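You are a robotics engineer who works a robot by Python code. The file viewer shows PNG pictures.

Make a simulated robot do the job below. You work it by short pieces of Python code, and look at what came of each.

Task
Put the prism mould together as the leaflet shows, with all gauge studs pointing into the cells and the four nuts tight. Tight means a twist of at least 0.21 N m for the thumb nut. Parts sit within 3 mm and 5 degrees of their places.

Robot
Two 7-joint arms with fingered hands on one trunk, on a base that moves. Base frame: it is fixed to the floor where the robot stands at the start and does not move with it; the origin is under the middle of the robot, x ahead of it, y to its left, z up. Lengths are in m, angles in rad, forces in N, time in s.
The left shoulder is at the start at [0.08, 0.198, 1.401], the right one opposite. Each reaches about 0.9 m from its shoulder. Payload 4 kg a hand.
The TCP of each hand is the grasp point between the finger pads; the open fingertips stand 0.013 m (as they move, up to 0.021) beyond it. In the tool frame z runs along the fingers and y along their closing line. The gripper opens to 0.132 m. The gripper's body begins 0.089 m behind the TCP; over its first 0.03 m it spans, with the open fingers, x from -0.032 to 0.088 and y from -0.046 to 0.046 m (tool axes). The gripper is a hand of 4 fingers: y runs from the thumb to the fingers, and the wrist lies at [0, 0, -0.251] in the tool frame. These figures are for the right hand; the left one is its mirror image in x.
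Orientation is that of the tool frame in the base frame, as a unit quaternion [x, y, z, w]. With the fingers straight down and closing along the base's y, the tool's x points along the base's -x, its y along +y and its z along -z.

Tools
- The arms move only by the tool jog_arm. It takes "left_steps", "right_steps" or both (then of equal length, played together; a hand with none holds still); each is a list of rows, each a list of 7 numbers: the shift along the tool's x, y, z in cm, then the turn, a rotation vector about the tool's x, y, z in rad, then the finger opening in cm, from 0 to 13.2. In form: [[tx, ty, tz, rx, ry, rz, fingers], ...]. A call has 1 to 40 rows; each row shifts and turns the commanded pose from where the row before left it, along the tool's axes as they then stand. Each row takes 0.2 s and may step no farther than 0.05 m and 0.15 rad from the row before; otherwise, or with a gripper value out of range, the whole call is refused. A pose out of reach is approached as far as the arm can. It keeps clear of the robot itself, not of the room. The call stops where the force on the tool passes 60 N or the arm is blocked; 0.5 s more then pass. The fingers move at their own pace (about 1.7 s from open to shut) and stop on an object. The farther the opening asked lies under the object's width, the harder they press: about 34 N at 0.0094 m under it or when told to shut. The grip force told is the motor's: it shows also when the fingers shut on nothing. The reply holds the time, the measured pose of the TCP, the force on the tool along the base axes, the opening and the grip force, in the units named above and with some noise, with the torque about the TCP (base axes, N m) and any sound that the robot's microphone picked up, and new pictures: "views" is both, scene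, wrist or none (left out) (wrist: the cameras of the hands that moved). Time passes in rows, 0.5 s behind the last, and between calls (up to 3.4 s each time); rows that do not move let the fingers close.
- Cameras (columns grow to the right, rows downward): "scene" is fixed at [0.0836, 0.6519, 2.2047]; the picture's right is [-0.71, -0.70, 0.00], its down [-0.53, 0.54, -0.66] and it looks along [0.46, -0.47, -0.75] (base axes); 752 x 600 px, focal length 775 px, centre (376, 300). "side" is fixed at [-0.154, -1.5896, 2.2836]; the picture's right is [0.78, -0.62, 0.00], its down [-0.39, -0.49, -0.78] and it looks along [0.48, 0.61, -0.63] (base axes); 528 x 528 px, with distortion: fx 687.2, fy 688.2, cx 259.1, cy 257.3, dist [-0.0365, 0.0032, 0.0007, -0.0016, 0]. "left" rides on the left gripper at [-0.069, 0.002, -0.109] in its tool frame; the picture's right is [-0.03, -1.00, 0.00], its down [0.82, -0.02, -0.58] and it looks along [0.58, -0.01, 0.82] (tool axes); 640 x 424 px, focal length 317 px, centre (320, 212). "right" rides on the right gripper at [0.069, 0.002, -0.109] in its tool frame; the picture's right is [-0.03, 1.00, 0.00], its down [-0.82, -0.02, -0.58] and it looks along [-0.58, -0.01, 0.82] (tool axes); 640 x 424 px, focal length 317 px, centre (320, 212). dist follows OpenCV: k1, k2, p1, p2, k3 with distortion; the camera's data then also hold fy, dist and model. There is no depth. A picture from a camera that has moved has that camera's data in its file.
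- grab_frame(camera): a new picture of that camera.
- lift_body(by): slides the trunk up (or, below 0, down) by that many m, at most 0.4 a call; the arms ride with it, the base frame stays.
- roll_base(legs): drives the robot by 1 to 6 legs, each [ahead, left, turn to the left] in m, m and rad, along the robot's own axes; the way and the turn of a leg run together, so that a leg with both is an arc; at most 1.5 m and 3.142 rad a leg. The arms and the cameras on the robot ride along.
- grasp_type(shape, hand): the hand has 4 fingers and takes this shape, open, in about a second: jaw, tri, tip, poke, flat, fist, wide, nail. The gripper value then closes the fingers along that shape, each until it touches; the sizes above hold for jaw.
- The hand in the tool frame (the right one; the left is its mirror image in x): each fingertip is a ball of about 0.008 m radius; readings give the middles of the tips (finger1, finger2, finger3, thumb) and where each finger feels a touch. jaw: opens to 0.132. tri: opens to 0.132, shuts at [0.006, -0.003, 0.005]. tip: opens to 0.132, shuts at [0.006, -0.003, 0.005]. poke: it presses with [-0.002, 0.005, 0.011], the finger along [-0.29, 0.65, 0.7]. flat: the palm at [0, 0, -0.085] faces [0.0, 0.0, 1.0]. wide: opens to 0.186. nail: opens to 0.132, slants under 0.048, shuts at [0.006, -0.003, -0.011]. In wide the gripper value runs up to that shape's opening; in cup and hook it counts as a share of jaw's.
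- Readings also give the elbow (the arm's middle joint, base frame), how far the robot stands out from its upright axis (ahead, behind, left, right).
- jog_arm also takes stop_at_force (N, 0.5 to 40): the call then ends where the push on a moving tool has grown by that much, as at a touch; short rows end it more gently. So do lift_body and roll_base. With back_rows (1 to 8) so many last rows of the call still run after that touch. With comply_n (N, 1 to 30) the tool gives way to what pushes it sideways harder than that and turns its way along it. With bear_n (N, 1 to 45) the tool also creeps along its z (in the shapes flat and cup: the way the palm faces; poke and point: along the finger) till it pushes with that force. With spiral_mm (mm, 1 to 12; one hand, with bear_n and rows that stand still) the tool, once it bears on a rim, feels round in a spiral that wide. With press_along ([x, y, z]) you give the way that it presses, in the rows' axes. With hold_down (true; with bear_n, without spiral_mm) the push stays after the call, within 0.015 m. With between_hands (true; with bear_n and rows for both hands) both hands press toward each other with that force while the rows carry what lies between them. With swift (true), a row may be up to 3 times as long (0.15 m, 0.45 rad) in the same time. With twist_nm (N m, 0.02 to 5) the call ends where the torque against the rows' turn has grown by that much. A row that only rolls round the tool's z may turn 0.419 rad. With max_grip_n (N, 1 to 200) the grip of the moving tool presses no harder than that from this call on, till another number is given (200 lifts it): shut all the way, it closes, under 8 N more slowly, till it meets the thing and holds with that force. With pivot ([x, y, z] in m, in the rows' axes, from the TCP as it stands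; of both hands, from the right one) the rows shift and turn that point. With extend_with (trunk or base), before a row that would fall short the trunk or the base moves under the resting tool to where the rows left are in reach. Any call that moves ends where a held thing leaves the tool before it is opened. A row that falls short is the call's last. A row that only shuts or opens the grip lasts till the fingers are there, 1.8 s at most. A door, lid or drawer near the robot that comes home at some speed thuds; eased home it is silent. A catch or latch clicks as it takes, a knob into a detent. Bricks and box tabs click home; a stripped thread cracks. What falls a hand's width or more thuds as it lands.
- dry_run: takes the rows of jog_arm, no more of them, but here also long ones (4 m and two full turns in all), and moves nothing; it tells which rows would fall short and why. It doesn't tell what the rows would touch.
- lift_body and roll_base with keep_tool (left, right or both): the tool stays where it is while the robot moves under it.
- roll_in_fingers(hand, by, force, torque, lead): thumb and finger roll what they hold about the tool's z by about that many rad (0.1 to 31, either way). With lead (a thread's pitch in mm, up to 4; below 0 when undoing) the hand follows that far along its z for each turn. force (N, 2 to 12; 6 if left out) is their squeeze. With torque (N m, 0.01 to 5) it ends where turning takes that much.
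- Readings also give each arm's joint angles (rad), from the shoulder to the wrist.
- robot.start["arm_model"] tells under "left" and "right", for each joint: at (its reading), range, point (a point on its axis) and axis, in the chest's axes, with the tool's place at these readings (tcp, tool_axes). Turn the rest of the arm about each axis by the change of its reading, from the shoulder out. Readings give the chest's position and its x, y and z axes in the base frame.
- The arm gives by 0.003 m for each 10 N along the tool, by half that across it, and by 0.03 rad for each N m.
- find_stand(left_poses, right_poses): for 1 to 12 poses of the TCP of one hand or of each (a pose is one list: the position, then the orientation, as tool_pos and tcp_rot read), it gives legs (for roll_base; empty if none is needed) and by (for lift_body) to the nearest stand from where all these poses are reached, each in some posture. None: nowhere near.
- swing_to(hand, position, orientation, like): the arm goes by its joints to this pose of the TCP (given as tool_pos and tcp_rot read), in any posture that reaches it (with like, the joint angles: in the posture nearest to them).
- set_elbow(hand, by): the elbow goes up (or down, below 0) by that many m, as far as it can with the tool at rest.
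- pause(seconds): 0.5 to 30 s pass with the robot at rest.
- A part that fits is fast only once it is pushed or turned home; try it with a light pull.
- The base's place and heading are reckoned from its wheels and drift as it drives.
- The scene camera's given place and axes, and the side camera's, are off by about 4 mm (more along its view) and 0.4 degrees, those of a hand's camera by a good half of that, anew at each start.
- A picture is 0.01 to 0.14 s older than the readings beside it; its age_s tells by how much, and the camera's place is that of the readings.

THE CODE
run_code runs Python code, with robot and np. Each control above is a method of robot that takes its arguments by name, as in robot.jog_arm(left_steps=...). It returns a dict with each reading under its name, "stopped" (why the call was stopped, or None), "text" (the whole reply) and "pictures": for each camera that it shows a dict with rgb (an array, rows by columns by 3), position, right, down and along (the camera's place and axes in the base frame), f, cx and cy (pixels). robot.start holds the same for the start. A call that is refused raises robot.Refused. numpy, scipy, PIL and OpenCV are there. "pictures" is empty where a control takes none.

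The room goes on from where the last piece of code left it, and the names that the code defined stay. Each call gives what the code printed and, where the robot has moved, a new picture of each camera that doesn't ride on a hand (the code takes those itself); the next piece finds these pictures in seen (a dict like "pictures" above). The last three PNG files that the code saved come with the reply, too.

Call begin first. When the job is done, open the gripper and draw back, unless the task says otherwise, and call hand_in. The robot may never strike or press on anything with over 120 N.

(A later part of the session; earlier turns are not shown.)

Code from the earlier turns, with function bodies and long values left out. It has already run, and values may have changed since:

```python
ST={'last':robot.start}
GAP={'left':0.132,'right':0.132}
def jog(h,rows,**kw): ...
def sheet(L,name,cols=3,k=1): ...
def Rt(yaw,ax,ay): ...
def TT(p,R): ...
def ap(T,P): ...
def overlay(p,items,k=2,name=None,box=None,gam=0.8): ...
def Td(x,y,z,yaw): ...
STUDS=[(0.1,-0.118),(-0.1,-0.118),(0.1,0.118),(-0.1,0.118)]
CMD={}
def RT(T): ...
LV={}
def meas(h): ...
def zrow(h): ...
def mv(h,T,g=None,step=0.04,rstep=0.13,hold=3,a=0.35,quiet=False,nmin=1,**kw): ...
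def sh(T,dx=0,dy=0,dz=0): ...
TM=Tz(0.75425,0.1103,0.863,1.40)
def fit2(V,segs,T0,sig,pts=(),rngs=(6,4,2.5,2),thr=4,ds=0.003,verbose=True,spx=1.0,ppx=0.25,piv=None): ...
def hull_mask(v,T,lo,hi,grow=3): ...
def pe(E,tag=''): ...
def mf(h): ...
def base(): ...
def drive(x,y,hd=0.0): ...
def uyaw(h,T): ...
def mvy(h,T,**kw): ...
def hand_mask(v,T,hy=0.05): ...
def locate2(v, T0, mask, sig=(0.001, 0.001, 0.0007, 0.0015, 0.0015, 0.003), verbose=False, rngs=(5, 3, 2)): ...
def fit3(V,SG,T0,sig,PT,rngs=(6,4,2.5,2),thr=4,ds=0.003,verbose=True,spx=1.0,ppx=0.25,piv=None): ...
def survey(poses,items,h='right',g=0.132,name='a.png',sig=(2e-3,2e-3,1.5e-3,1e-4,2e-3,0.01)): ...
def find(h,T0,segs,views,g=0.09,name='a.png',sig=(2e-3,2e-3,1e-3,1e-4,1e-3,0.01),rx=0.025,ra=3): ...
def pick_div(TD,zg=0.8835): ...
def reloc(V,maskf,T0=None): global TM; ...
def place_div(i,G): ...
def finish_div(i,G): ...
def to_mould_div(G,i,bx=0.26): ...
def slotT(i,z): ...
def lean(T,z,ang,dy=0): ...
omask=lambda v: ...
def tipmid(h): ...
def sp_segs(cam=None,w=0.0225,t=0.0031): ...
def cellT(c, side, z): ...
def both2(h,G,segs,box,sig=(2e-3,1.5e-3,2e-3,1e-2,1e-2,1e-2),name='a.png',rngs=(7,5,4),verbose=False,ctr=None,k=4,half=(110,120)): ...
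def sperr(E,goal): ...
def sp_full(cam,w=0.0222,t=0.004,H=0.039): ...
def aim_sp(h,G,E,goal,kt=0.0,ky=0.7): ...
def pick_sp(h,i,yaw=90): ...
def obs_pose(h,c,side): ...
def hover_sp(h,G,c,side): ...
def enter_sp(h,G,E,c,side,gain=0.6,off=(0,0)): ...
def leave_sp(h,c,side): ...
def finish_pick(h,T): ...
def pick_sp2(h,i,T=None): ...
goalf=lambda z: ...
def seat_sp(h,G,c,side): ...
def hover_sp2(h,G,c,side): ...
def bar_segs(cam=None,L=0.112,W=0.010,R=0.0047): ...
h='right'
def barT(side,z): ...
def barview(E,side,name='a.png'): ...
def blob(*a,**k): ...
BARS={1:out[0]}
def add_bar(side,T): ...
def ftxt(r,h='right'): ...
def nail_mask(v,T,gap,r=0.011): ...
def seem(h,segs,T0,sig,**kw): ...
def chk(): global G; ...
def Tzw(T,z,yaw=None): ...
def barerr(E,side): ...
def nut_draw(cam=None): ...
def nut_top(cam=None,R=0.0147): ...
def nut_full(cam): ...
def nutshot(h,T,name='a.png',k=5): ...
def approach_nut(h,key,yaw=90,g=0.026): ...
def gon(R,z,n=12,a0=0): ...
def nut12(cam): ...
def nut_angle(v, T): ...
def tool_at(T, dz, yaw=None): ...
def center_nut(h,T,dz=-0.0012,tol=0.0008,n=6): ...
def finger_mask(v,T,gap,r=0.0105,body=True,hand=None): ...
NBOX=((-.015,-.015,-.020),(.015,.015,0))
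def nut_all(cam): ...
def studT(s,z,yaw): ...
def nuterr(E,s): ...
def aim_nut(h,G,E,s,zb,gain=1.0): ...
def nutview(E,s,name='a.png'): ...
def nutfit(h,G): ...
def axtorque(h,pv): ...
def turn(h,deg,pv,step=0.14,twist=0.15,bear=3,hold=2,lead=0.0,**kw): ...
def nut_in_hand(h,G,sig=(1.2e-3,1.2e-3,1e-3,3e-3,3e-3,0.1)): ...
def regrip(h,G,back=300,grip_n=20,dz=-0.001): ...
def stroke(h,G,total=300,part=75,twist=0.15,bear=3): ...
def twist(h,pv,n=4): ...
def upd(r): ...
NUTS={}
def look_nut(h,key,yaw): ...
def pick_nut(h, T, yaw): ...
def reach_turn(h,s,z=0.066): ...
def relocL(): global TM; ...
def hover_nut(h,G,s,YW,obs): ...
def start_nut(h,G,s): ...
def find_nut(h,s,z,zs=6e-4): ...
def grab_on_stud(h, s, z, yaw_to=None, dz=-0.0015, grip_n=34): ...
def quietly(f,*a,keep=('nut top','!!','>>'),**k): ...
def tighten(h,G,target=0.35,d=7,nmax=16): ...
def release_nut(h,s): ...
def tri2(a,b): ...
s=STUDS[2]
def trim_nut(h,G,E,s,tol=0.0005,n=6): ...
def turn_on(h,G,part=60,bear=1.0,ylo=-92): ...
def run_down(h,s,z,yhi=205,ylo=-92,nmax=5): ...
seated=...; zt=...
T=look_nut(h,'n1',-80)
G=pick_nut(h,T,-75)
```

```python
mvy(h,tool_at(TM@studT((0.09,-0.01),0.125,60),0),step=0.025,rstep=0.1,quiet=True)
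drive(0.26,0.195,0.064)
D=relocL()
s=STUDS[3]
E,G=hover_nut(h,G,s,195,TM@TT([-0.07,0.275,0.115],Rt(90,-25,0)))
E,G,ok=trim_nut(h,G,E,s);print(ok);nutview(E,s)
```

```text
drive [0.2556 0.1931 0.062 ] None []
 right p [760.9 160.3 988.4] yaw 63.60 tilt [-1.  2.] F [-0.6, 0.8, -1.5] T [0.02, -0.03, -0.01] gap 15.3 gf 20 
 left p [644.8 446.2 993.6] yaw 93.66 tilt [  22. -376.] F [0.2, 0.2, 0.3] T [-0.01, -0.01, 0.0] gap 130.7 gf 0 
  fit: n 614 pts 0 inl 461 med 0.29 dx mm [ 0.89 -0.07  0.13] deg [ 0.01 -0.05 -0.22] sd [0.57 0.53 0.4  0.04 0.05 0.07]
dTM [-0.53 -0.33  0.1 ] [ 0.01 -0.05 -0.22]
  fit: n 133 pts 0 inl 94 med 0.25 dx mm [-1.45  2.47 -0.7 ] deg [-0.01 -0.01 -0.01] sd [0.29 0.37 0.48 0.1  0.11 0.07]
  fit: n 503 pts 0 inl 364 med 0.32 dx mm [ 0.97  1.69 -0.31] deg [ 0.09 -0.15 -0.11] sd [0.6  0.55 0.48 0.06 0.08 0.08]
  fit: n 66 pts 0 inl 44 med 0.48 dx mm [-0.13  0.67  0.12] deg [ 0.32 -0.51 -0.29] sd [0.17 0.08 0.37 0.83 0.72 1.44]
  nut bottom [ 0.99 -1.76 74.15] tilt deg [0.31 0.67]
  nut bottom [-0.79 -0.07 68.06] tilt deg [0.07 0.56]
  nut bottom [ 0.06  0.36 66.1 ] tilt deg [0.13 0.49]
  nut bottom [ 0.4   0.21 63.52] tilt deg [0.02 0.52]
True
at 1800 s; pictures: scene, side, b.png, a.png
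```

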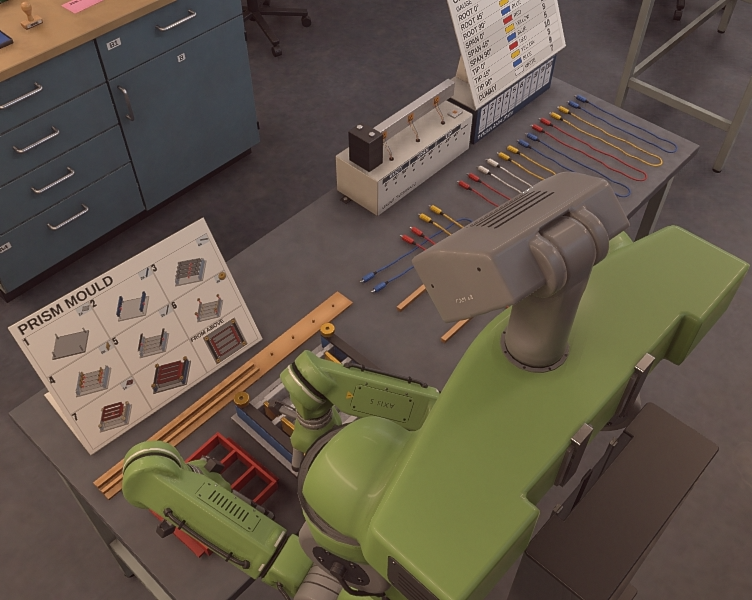

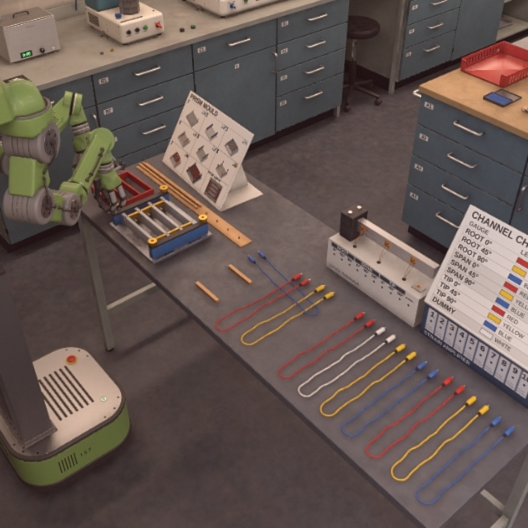

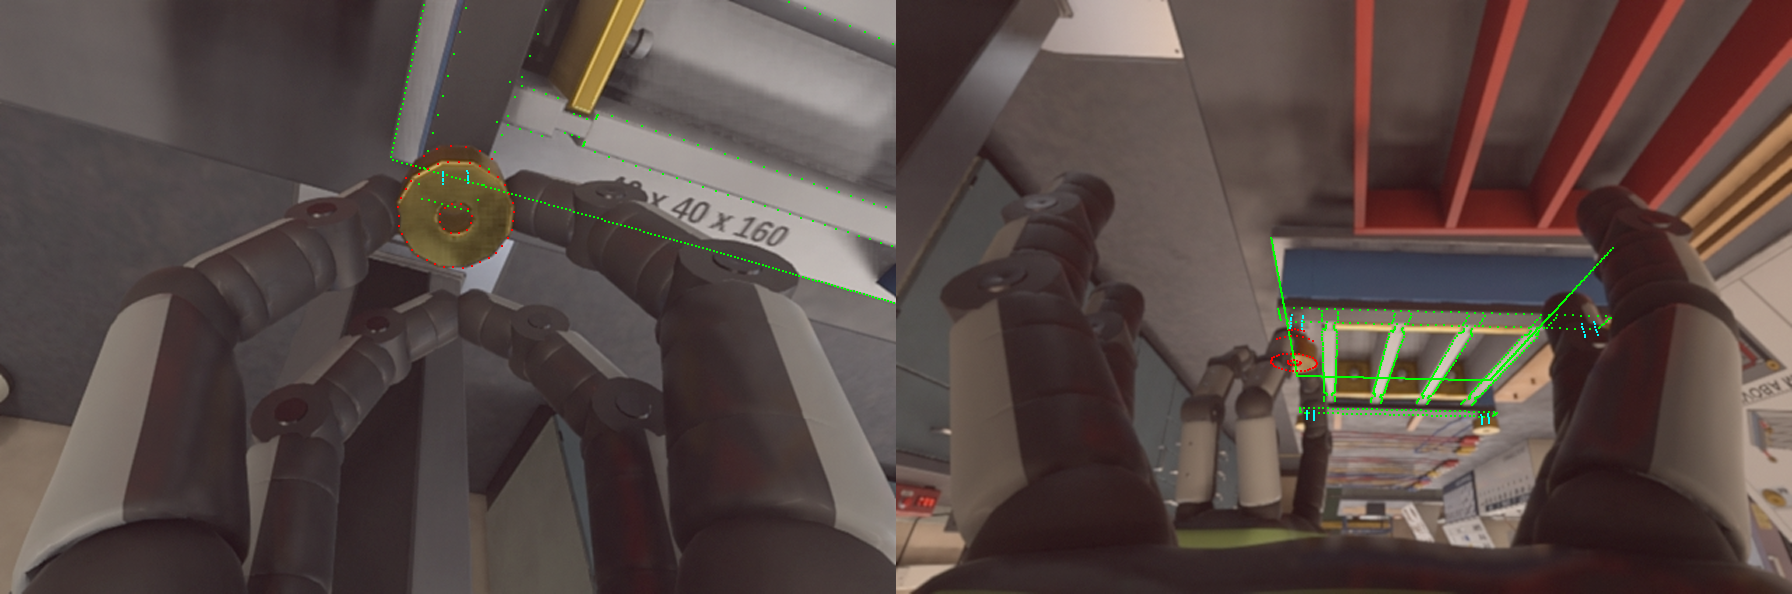

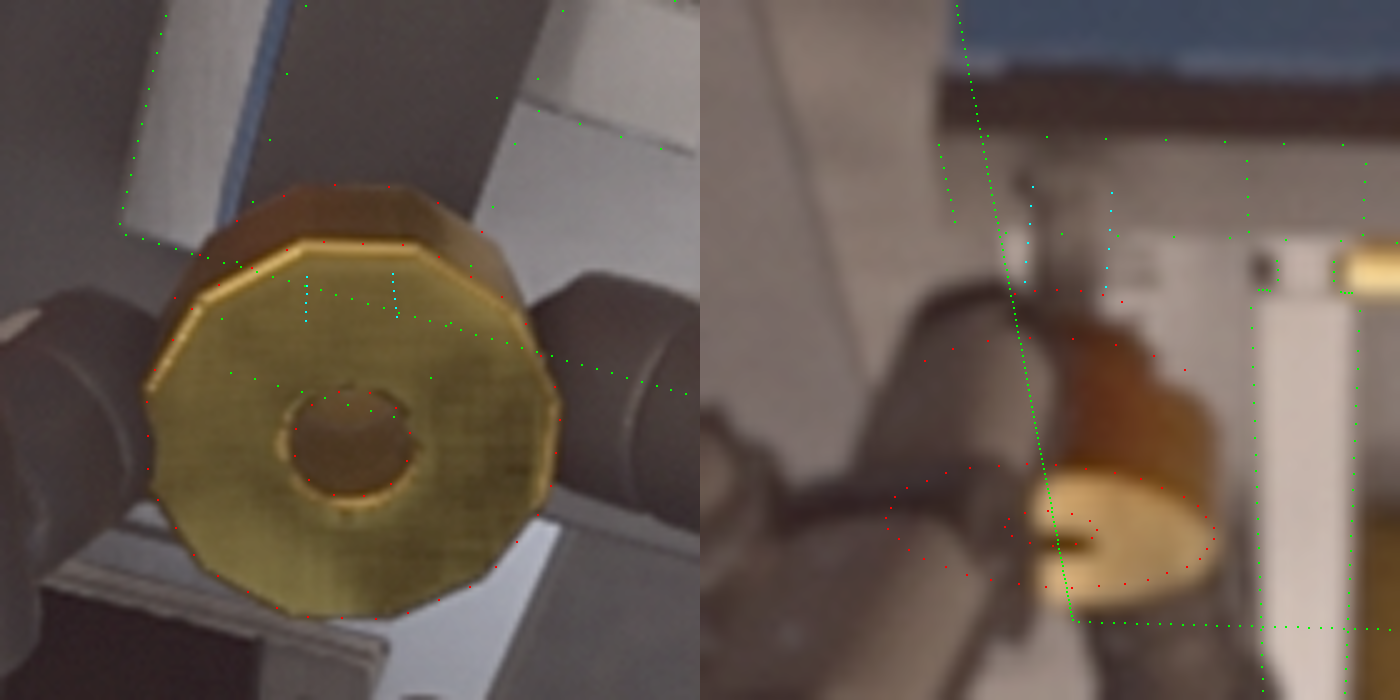

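```python
wh,wo=LV['both'];vh=dict(wh,mask=finger_mask(wh,TM@np.linalg.inv(TM)@ (TM@E@np.linalg.inv(G)),0.015,body=False)|hull_mask(wh,TM@E,*NBOX,grow=3))
Tq=fit2([vh],bar_segs()[:2],TM@BARS[1],(1e-5,3e-3,1e-5,1e-5,1e-5,1e-5),rngs=(6,4,3),ds=0.001);dq=(np.linalg.inv(TM)@Tq)[:3,3]-BARS[1][:3,3];print(dq*1000)
b=ap(E,[0,0,-0.020])-[s[0],s[1],0]
d=np.array([-b[0]*0.6,(dq[1]-b[1])*0.8,0]);print(d*1000)
mv(h,sh(CMD[h],*(TM[:3,:3]@d)),step=0.001,a=0,hold=3,quiet=True)
E,G=nutfit(h,G);nuterr(E,s)
r=mv(h,sh(CMD[h],dz=-0.011),step=0.001,a=0,stop_at_force=4);print(mf(h))
E,G=nutfit(h,G);b=nuterr(E,s);nutview(E,s)
```

```text
fit: n 11 pts 0 inl 8 med 0.29 dx mm [0.   1.15 0.  ] deg [-0.  0. -0.] sd [0.01 0.13 0.01 0.   0.   0.  ]
[0.001  1.1511 0.0001]
[-0.2421  0.7547  0.    ]
  nut bottom [-0.    0.82 64.02] tilt deg [-0.02  0.52]
 right p [622.8 235.9 934.5] yaw -157.80 tilt [-14.  -4.] F [1.2, 1.5, -2.6] T [0.04, 0.0, -0.02] gap 15.5 gf 20 
[ 0.96  0.79 -1.85]
  nut bottom [ 0.11  0.62 53.55] tilt deg [0.06 0.71]
at 1804 s; pictures: scene, side, a.png
```

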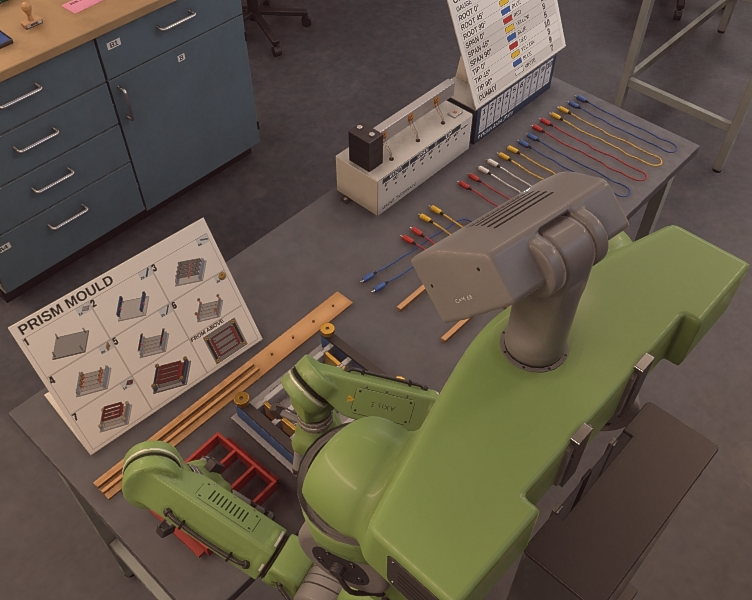

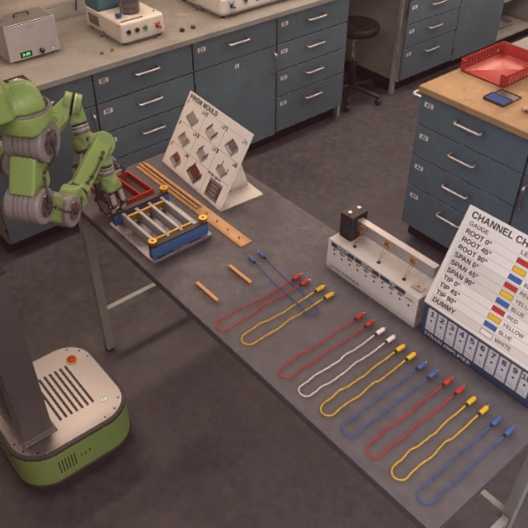

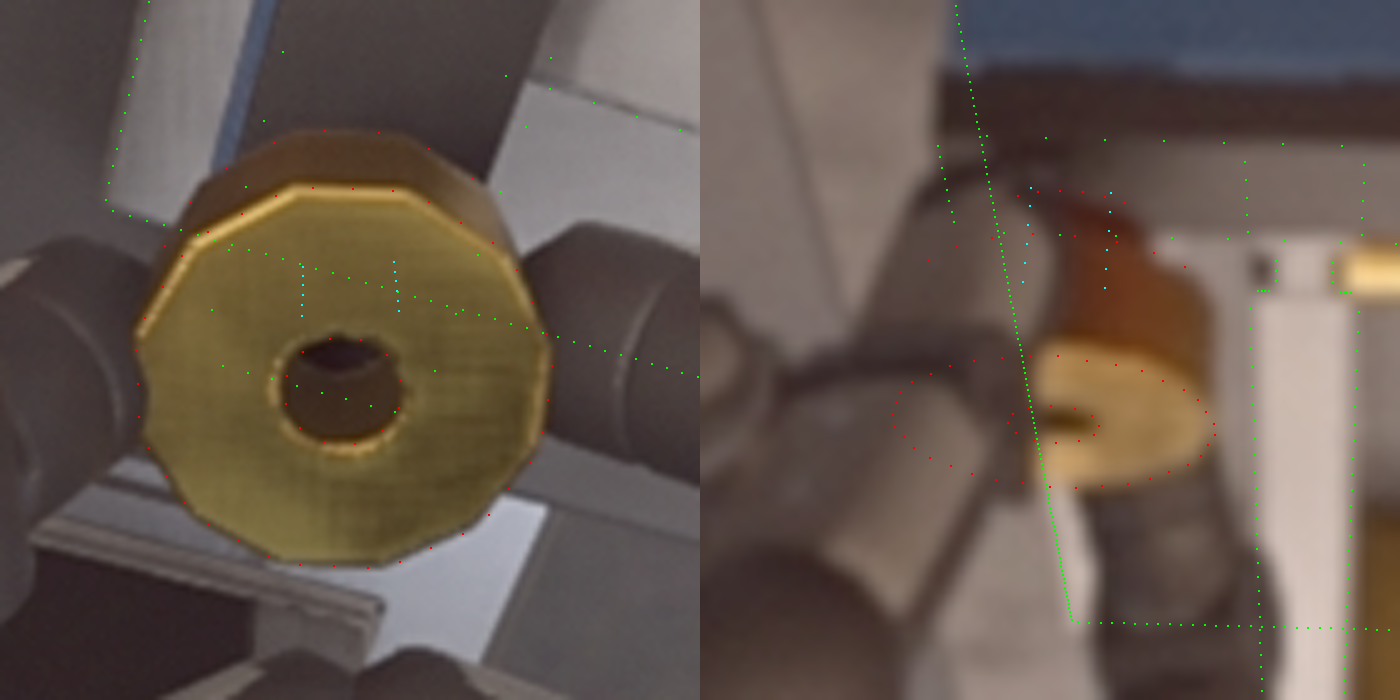

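```python
r=jog(h,[zrow(h)]*8,bear_n=3);CMD[h]=meas(h);print(mf(h))
E,G=nutfit(h,G);b=nuterr(E,s)
assert b[2]<0.0535
st=turn_on(h,G,part=75,bear=3,ylo=-92)
assert not st
G,zt,seated=run_down(h,s,0.0718,nmax=3);print(seated)
meas(h);T,G=nut_in_hand(h,G);nutshot(h,T,k=4)
```

```text
[0.15 0.23 2.46]
  nut bottom [-0.08  0.52 53.17] tilt deg [0.2 0.7]
turn: yaw 127.1 (-75.1) axis [-99.8 120.7  69.2] F [ 1.8 -2.2  2.2] Tz 0.02 axis 0.00 | None
turn: yaw 52.3 (-74.8) axis [-99.9 121.   69.2] F [ 0.5 -2.7  2.4] Tz 0.08 axis 0.05 | None
turn: yaw -22.7 (-74.9) axis [-100.2  120.2   68.9] F [-1.1 -0.5  2.3] Tz 0.03 axis -0.01 | None
turn: yaw -92.0 (-69.3) axis [-100.9  120.    67.6] F [ 0.6 -0.2  2.5] Tz 0.02 axis 0.02 | None
['  nut top z_M 71.0 G [15.9  0.1 -2.2] F [ 1.63  1.14 -0.09]']
turn: yaw 144.4 (-60.0) axis [-99.4 119.7  67.5] F [ 5.4 -1.5  1. ] Tz 0.04 axis 0.01 | None
turn: yaw 84.2 (-60.2) axis [-101.1  118.1   66.6] F [-0.9 -5.9  1.5] Tz 0.03 axis 0.01 | None
turn: yaw 24.1 (-60.1) axis [-103.5  120.1   67. ] F [-6.8 -1.1  0.8] Tz 0.03 axis 0.05 | None
turn: yaw -36.1 (-60.2) axis [-102.2  123.3   67.7] F [-3.8  8.   0.7] Tz -0.01 axis 0.05 | None
turn: yaw -91.8 (-55.7) axis [-99.8 123.5  66.1] F [ 3.8 12.6  0.2] Tz -0.06 axis -0.01 | None
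['  nut top z_M 70.2 G [17.8  0.2 -2.7] F [-0.15  0.19  0.27]']
turn: yaw 148.1 (-59.8) axis [-99.5 120.3  66.4] F [-1.8  0.   2.1] Tz -0.02 axis 0.01 | None
turn: yaw 87.8 (-60.3) axis [-100.3  120.8   65.9] F [-3.  -1.7  1.3] Tz -0.04 axis -0.00 | None
turn: yaw 27.9 (-59.9) axis [-100.3  120.6   66.3] F [-4.2 -2.5  1.5] Tz 0.04 axis 0.03 | None
turn: yaw -31.9 (-59.9) axis [-100.   119.9   66.1] F [-5.7 -0.8  0.9] Tz 0.08 axis 0.03 | None
turn: yaw -92.0 (-60.1) axis [-99.3 120.1  64.9] F [-4.  -0.1  1.4] Tz 0.13 axis 0.07 | None
['  nut top z_M 69.6 G [18.7 -0.2 -2.7] F [-0.02 -0.05  0.04]']
turn: yaw 151.7 (-60.5) axis [-98.9 120.9  65.9] F [ 1.5 -2.3  1.6] Tz 0.03 axis 0.06 | None
turn: yaw 91.5 (-60.2) axis [-99.3 119.8  65.3] F [-0.4 -4.1  1.2] Tz 0.00 axis 0.01 | None
turn: yaw 31.5 (-60.0) axis [-99.6 120.8  65.6] F [-3.8 -4.4  0.4] Tz 0.07 axis 0.03 | None
turn: yaw -28.2 (-59.7) axis [-100.4  120.6   65.4] F [-4.3 -3.   1.3] Tz 0.06 axis 0.00 | None
turn: yaw -88.3 (-60.1) axis [-99.8 121.2  65.9] F [-3.4 -0.7  1. ] Tz 0.10 axis 0.03 | None
False
  in tool [18.51 -0.68 -2.89] yaw -2.33
at 1911 s; pictures: scene, side, b.png, a.png
```

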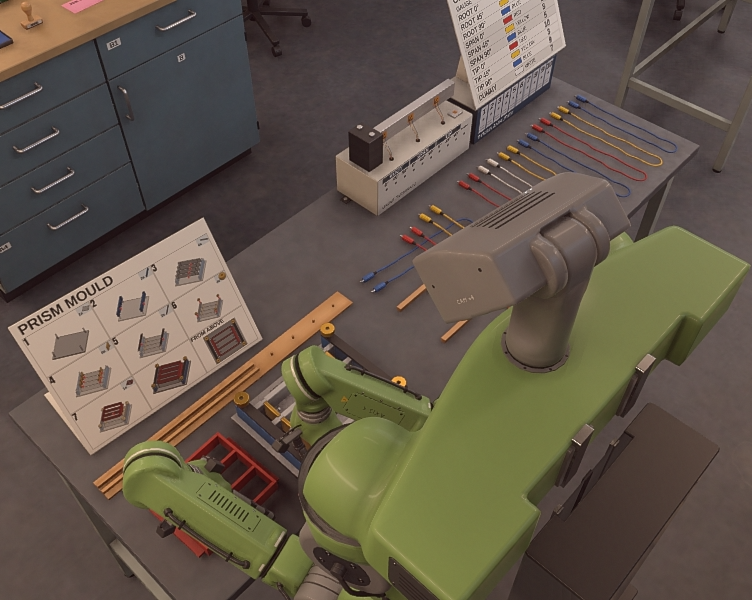

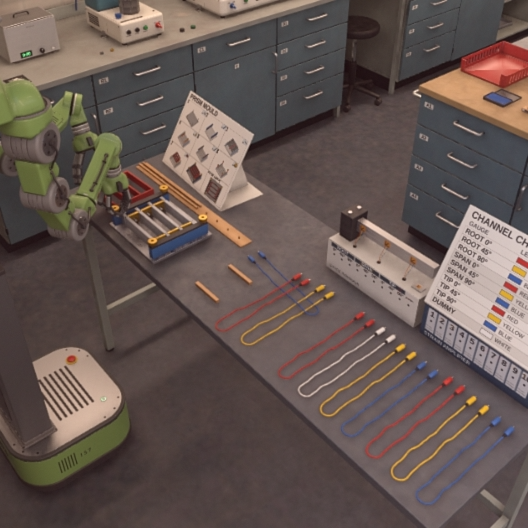

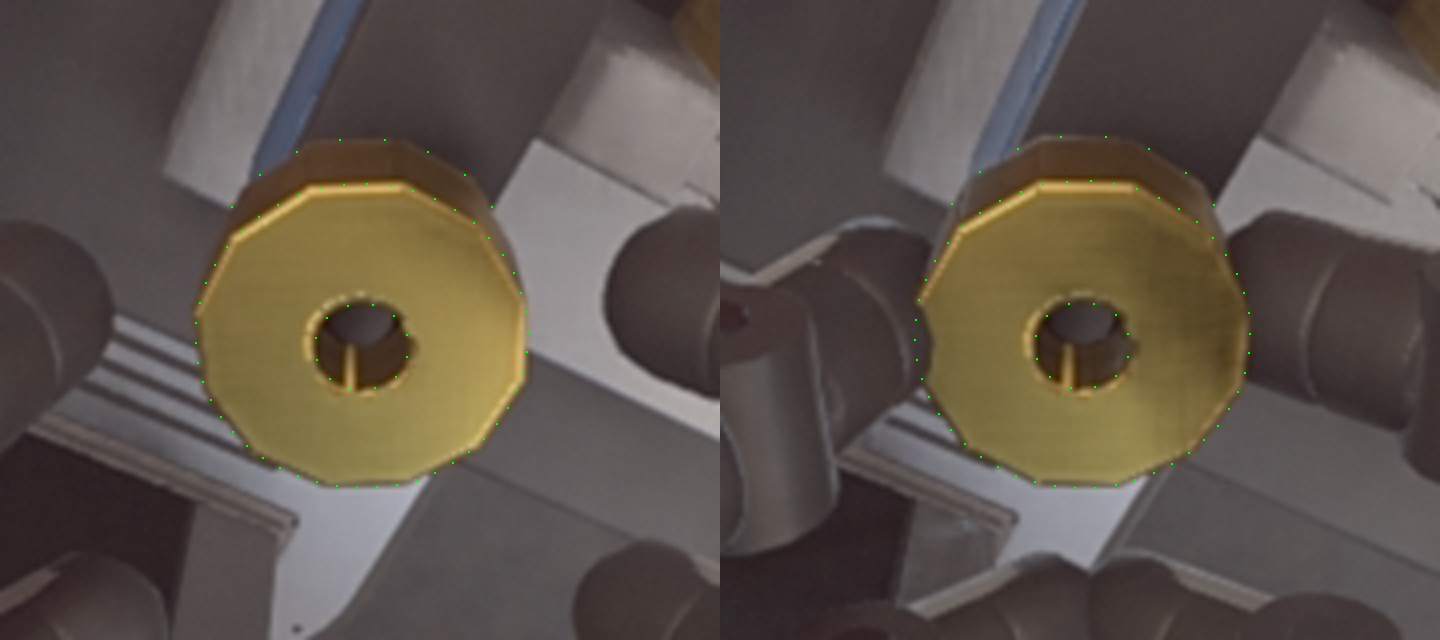

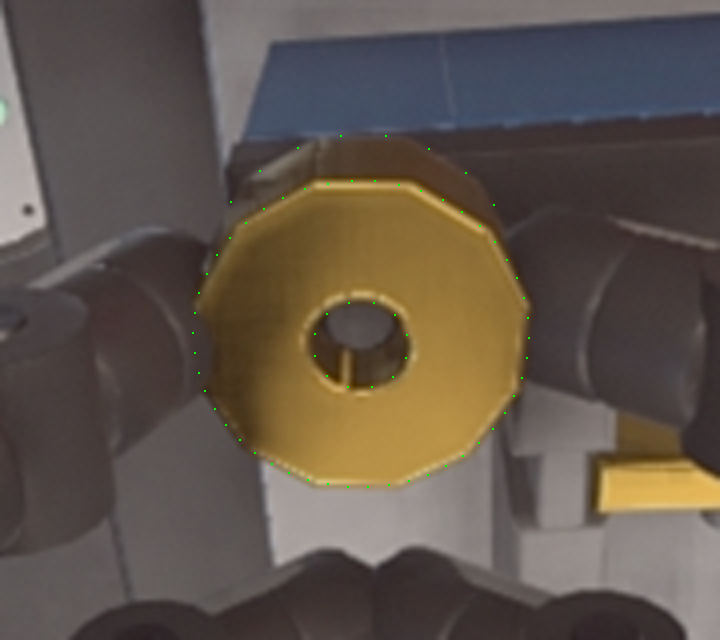

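```python
print(h,s,zt)
G,zt,seated=run_down(h,s,zt,nmax=2)
print(zt,seated,uyaw(h,CMD[h]))
```

```text
right (-0.1, 0.118) 0.06962115190765361
['  nut top z_M 68.4 G [18.3 -0.4 -2.8] F [-0.14  0.26  0.17]']
turn: yaw 121.6 (-59.9) axis [-99.9 120.5  64.8] F [-0.2 -0.6  0.3] Tz 0.02 axis 0.02 | None
turn: yaw 61.7 (-59.9) axis [-100.   120.8   64.3] F [-0.8 -0.7  1.4] Tz 0.02 axis 0.04 | None
turn: yaw 1.4 (-60.3) axis [-99.5 120.3  64.2] F [-2.6 -0.7  1. ] Tz 0.05 axis 0.04 | None
turn: yaw -58.4 (-59.7) axis [-100.   120.6   64.9] F [-1.6  0.8  0.9] Tz 0.06 axis 0.04 | None
turn: yaw -92.3 (-33.9) axis [-100.4  121.2   63.5] F [-1.2  0.3  0.5] Tz 0.10 axis 0.08 | None
['  nut top z_M 67.1 G [16.8  0.1 -1.7] F [0.11 0.29 0.16]']
turn: yaw 149.4 (-54.3) axis [-96.  118.2  63.9] F [ 3.8 -1.9  0.8] Tz 0.13 axis 0.12 | stopped in row 9 (right hand): the torque grew by the amount asked; the commanded pose is now the measured one
twist 0.10810587625380322
0.06711668116439251 True 149.41559229440577
at 1959 s; pictures: scene, side, b.png
```

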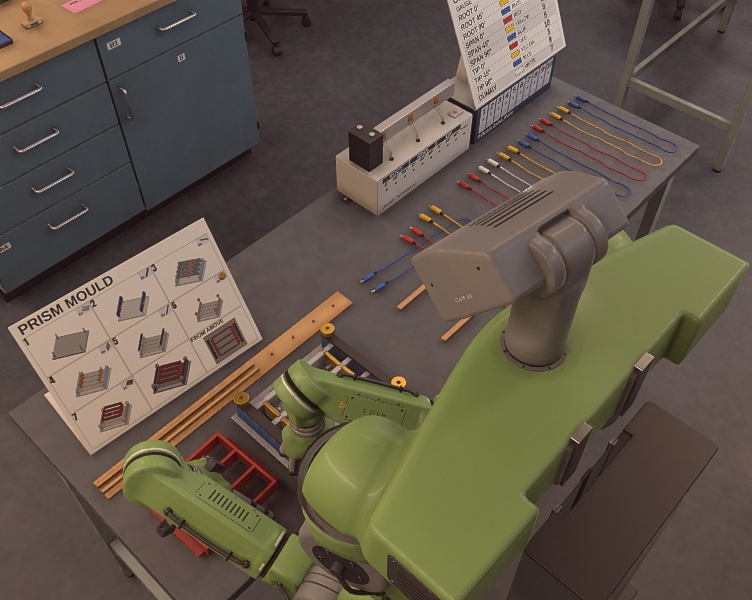

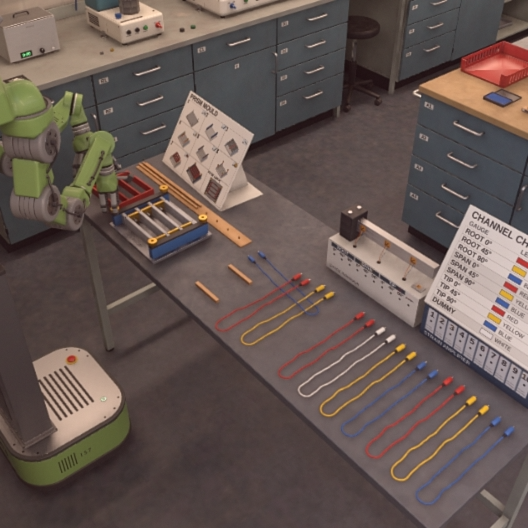

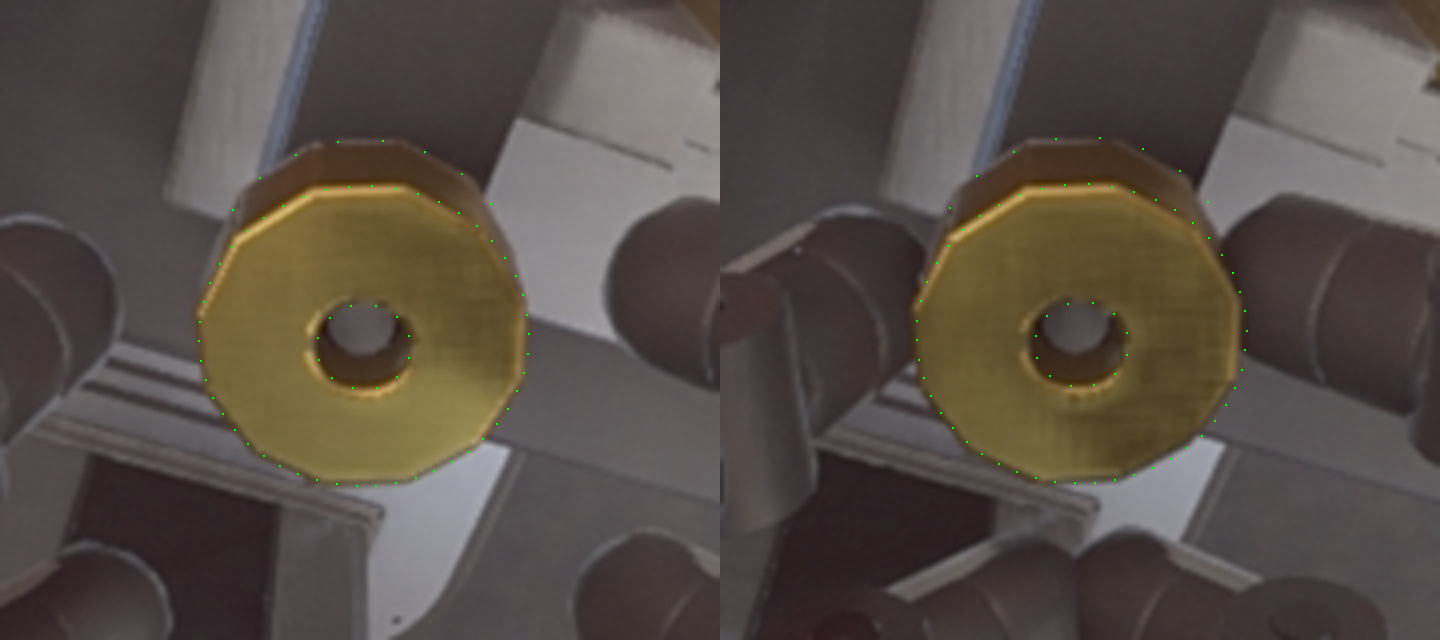

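```python
G,t=tighten(h,G)
print(t)
```

```text
twist 0.113 [0.12 0.13 0.08] nut turned -0.0 yaw 149.4 F [ 3.05 -2.66 -0.28] G [16.9 -0.3 -1.8] []
twist 0.211 [0.22 0.22 0.2 ] nut turned 5.1 yaw 142.5 F [ 3.34 -6.07 -0.33] G [16.1 -0.1 -1.9] []
twist 0.232 [0.22 0.24 0.24] nut turned 9.2 yaw 135.4 F [ 4.05 -5.71 -0.25] G [15.9 -0.2 -2. ] []
twist 0.231 [0.22 0.25 0.22] nut turned 13.2 yaw 128.5 F [ 3.23 -5.45  0.29] G [15.5 -0.1 -2.1] []
twist 0.261 [0.27 0.26 0.25] nut turned 18.6 yaw 121.4 F [ 2.49 -9.27  0.29] G [15.2 -0.1 -2.2] []
twist 0.343 [0.33 0.37 0.32] nut turned 24.4 yaw 114.6 F [ -0.66 -10.53   1.46] G [14.8  0.1 -2.3] []
twist 0.337 [0.34 0.35 0.32] nut turned 30.3 yaw 107.7 F [ -0.61 -12.82   0.61] G [14.8 -0.  -2.4] []
twist 0.386 [0.38 0.4  0.38] nut turned 36.5 yaw 100.8 F [ -1.62 -11.46   2.28] G [14.7  0.1 -2.5] []
0.3861414888476844
at 1980 s; pictures: scene, side
```

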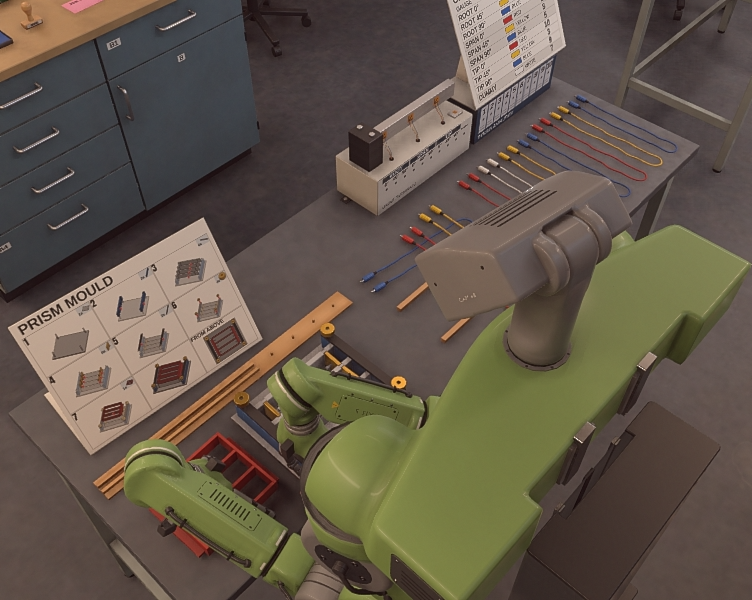

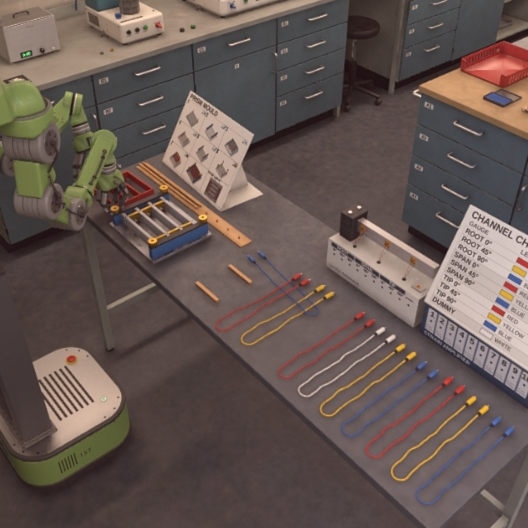

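```python
release_nut(h,s)
import inspect
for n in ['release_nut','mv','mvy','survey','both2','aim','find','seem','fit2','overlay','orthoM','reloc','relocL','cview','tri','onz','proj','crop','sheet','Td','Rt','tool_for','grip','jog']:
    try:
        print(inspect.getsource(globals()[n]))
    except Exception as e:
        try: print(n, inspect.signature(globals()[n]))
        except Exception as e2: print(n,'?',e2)
print(NUTS)
```

```text
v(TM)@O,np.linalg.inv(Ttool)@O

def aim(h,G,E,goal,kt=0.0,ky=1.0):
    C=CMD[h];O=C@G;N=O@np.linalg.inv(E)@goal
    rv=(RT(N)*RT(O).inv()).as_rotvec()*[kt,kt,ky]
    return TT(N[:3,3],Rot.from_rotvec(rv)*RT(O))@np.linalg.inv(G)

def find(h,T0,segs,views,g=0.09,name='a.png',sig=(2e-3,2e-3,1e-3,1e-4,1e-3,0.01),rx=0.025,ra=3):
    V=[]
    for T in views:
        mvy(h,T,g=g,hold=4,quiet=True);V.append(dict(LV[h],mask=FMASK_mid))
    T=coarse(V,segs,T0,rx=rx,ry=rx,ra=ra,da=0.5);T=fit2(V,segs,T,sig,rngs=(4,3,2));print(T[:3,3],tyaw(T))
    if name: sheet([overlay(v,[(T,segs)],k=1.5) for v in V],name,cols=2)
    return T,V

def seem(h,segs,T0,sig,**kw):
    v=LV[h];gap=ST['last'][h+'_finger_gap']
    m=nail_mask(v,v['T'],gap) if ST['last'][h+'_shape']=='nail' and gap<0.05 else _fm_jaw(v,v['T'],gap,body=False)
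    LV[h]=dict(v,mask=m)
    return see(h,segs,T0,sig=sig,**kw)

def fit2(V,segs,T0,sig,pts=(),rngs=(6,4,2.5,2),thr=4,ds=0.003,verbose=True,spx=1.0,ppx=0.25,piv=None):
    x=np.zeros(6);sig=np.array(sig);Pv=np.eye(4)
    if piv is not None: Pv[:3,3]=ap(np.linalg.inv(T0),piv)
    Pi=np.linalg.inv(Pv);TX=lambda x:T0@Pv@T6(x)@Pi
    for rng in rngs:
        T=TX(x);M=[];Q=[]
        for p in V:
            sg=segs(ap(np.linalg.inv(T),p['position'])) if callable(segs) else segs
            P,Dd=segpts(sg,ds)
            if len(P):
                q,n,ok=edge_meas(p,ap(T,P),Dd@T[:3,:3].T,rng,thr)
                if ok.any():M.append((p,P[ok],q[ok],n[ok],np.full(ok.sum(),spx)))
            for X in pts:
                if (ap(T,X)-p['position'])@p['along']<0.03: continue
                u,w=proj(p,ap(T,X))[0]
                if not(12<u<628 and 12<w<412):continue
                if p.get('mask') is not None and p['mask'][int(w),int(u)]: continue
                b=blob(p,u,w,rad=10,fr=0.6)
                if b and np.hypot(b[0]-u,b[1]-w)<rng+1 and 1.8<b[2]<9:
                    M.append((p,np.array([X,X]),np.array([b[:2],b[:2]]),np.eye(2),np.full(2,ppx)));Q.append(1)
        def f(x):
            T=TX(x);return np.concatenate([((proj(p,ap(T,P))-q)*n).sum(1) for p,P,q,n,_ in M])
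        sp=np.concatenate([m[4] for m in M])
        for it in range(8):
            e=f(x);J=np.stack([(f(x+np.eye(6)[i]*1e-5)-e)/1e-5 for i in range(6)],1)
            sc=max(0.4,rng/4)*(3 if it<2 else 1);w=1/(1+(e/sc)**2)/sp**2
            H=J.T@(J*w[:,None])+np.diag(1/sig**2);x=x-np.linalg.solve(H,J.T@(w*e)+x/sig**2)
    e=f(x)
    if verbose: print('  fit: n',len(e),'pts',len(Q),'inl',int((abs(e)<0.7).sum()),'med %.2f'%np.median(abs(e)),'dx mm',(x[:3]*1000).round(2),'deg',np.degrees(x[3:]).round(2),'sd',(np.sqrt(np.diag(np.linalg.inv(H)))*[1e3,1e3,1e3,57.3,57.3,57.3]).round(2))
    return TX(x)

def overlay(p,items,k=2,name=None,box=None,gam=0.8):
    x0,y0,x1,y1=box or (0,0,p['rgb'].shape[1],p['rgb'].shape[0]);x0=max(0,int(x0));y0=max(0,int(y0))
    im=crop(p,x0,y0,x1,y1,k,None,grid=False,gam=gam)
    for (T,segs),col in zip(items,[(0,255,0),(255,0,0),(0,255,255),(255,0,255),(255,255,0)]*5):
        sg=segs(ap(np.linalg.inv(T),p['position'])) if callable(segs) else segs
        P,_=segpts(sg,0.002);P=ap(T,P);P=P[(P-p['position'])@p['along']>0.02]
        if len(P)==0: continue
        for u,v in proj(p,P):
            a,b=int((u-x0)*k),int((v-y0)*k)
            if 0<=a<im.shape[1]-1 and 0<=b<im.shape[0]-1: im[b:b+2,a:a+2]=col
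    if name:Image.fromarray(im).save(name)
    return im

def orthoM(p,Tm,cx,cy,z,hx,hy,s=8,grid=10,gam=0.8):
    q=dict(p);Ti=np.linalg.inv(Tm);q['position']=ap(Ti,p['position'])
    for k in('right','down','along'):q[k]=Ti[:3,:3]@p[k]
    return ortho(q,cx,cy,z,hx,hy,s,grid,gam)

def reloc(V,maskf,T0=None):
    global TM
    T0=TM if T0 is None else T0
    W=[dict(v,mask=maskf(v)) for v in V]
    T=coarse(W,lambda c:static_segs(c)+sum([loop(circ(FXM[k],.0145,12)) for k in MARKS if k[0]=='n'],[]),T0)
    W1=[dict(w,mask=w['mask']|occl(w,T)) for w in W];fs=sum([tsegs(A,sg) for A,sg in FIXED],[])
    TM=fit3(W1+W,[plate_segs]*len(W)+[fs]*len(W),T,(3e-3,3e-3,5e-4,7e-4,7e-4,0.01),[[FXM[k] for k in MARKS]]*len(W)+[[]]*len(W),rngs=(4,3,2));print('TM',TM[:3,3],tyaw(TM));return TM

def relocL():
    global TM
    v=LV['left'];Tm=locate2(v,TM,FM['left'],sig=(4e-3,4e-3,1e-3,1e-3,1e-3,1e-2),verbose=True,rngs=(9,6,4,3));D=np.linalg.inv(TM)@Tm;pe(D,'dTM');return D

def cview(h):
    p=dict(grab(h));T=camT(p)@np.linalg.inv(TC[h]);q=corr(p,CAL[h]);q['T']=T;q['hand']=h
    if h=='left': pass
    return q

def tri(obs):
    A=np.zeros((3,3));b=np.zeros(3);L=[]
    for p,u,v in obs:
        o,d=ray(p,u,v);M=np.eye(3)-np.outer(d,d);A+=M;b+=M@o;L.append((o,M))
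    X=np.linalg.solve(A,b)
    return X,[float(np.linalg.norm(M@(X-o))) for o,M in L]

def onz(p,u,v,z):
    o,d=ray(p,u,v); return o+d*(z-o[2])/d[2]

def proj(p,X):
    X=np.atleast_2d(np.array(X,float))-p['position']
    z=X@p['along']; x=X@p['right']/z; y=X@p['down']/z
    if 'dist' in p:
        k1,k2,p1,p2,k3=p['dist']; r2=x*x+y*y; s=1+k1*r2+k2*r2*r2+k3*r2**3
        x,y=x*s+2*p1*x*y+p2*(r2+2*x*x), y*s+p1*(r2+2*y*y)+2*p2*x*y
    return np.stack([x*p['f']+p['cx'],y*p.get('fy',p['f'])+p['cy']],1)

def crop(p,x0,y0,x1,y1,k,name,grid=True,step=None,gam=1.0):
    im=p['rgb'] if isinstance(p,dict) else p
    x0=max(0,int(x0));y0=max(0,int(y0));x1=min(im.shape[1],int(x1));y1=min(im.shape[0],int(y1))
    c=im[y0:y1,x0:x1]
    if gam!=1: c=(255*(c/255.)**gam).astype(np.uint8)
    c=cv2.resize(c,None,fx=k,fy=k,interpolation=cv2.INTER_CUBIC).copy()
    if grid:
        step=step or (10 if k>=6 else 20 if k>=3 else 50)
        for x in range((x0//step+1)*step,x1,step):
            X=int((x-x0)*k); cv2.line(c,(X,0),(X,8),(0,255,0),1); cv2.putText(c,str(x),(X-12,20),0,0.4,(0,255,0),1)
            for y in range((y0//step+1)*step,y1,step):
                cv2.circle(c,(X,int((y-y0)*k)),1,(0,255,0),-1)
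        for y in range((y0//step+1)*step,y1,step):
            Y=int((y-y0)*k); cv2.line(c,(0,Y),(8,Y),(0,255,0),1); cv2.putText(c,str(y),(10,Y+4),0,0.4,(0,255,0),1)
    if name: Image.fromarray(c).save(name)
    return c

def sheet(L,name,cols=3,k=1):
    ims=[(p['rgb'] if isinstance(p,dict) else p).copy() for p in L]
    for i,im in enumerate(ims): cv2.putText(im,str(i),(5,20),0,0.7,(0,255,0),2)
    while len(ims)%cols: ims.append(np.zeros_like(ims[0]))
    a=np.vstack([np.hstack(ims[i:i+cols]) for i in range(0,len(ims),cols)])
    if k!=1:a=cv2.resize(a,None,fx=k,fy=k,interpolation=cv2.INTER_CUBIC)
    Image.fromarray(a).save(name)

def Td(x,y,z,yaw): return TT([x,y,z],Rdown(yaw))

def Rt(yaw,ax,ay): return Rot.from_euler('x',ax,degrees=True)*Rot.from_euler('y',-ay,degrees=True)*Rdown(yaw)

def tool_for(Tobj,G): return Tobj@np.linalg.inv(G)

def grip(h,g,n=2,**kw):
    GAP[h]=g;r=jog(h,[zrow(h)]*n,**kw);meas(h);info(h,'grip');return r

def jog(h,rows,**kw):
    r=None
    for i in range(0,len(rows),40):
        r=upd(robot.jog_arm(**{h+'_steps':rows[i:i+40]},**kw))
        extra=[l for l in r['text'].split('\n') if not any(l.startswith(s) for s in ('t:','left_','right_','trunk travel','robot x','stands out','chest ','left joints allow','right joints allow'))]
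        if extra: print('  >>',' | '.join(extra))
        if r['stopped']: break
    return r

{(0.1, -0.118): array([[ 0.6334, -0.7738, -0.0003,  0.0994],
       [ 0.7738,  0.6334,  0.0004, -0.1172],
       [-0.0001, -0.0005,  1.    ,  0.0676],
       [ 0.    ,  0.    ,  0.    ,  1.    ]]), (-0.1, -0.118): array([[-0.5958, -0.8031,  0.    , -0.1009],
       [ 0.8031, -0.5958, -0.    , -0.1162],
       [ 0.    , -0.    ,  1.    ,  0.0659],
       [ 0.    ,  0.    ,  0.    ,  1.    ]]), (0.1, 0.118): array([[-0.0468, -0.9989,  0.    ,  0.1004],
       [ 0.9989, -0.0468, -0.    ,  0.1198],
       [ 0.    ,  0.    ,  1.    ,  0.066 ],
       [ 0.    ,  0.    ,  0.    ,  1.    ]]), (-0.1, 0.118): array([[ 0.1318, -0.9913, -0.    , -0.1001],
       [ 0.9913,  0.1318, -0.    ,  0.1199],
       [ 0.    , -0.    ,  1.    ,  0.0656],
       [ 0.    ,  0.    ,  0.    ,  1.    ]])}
at 1986 s; pictures: scene, side, c.png
```

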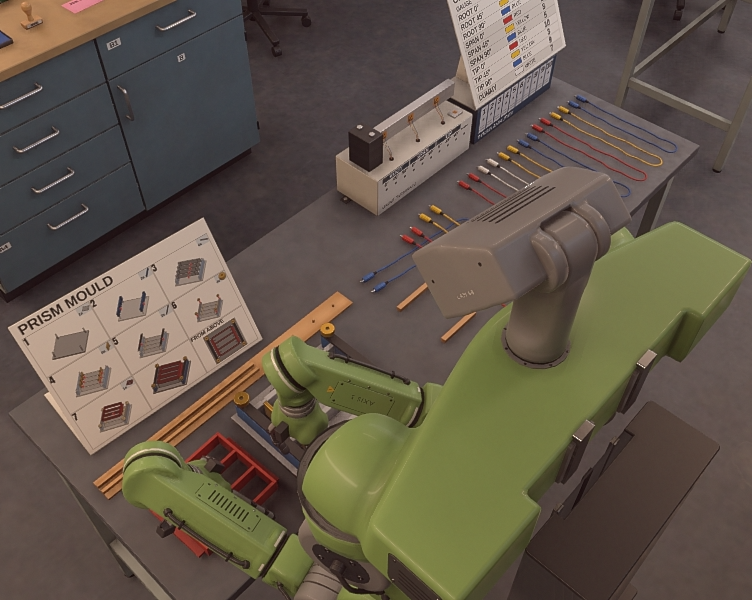

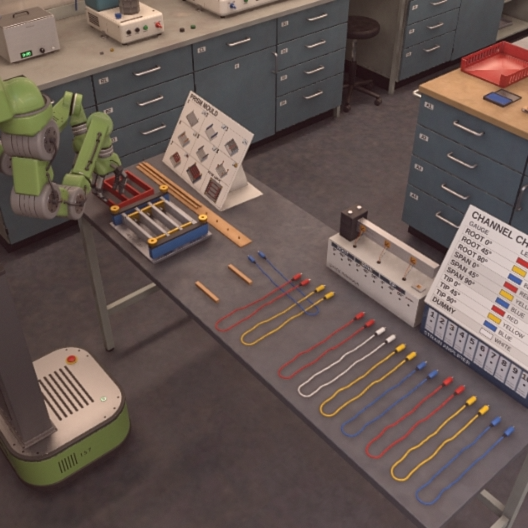

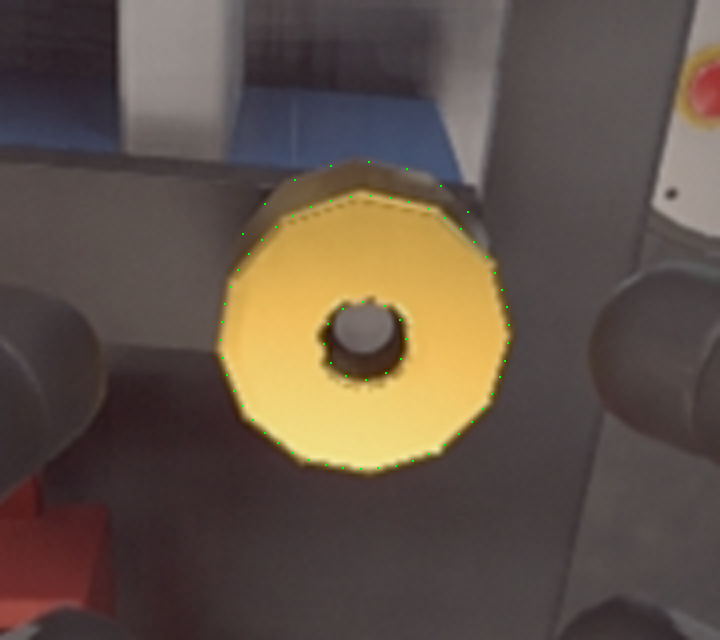

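```python
for hh in ('left','right'):
    T=np.linalg.inv(TM)@CMD[hh];print(hh,T[:3,3],uyaw(hh,CMD[hh]),GAP[hh])
print(base())
```

```text
left [-0.07    0.2763  0.1152] 94.09462046329247 0.132
right [-0.1005  0.133   0.1234] 100.61203775316062 0.044
[0.2544 0.1925 0.063 ]
at 1986 s; pictures: none, as the robot has not moved
```

```python
mv('right',TM@Td(-0.1,0.12,0.16,95),g=0.132)
mv('right',TM@TT([-0.03,-0.17,0.16],Rt(90,15,0)),g=0.132)
HV=[]
for p,y in [((0.015,0.30,0.15),90),((0.0,0.28,0.16),135),((-0.02,0.27,0.16),180),((0.0,0.25,0.16),225),((0.015,0.23,0.15),270)]:
    mvy('left',TM@Td(*p,y),g=0.132,hold=4,quiet=True);HV.append(dict(LV['left']))
sheet(HV,'a.png',cols=3)
```

```text
right p [ 639.   247.6 1026.8] yaw 98.70 tilt [3. 7.] F [-0.4, -0.6, -0.4] T [0.02, 0.02, -0.01] gap 128.8 gf 0 
 right p [ 732.1  -41.8 1023.2] yaw 93.58 tilt [-17. 263.] F [0.6, -0.3, -0.5] T [0.01, -0.02, -0.02] gap 131.8 gf 0
at 2002 s; pictures: scene, side, a.png
```

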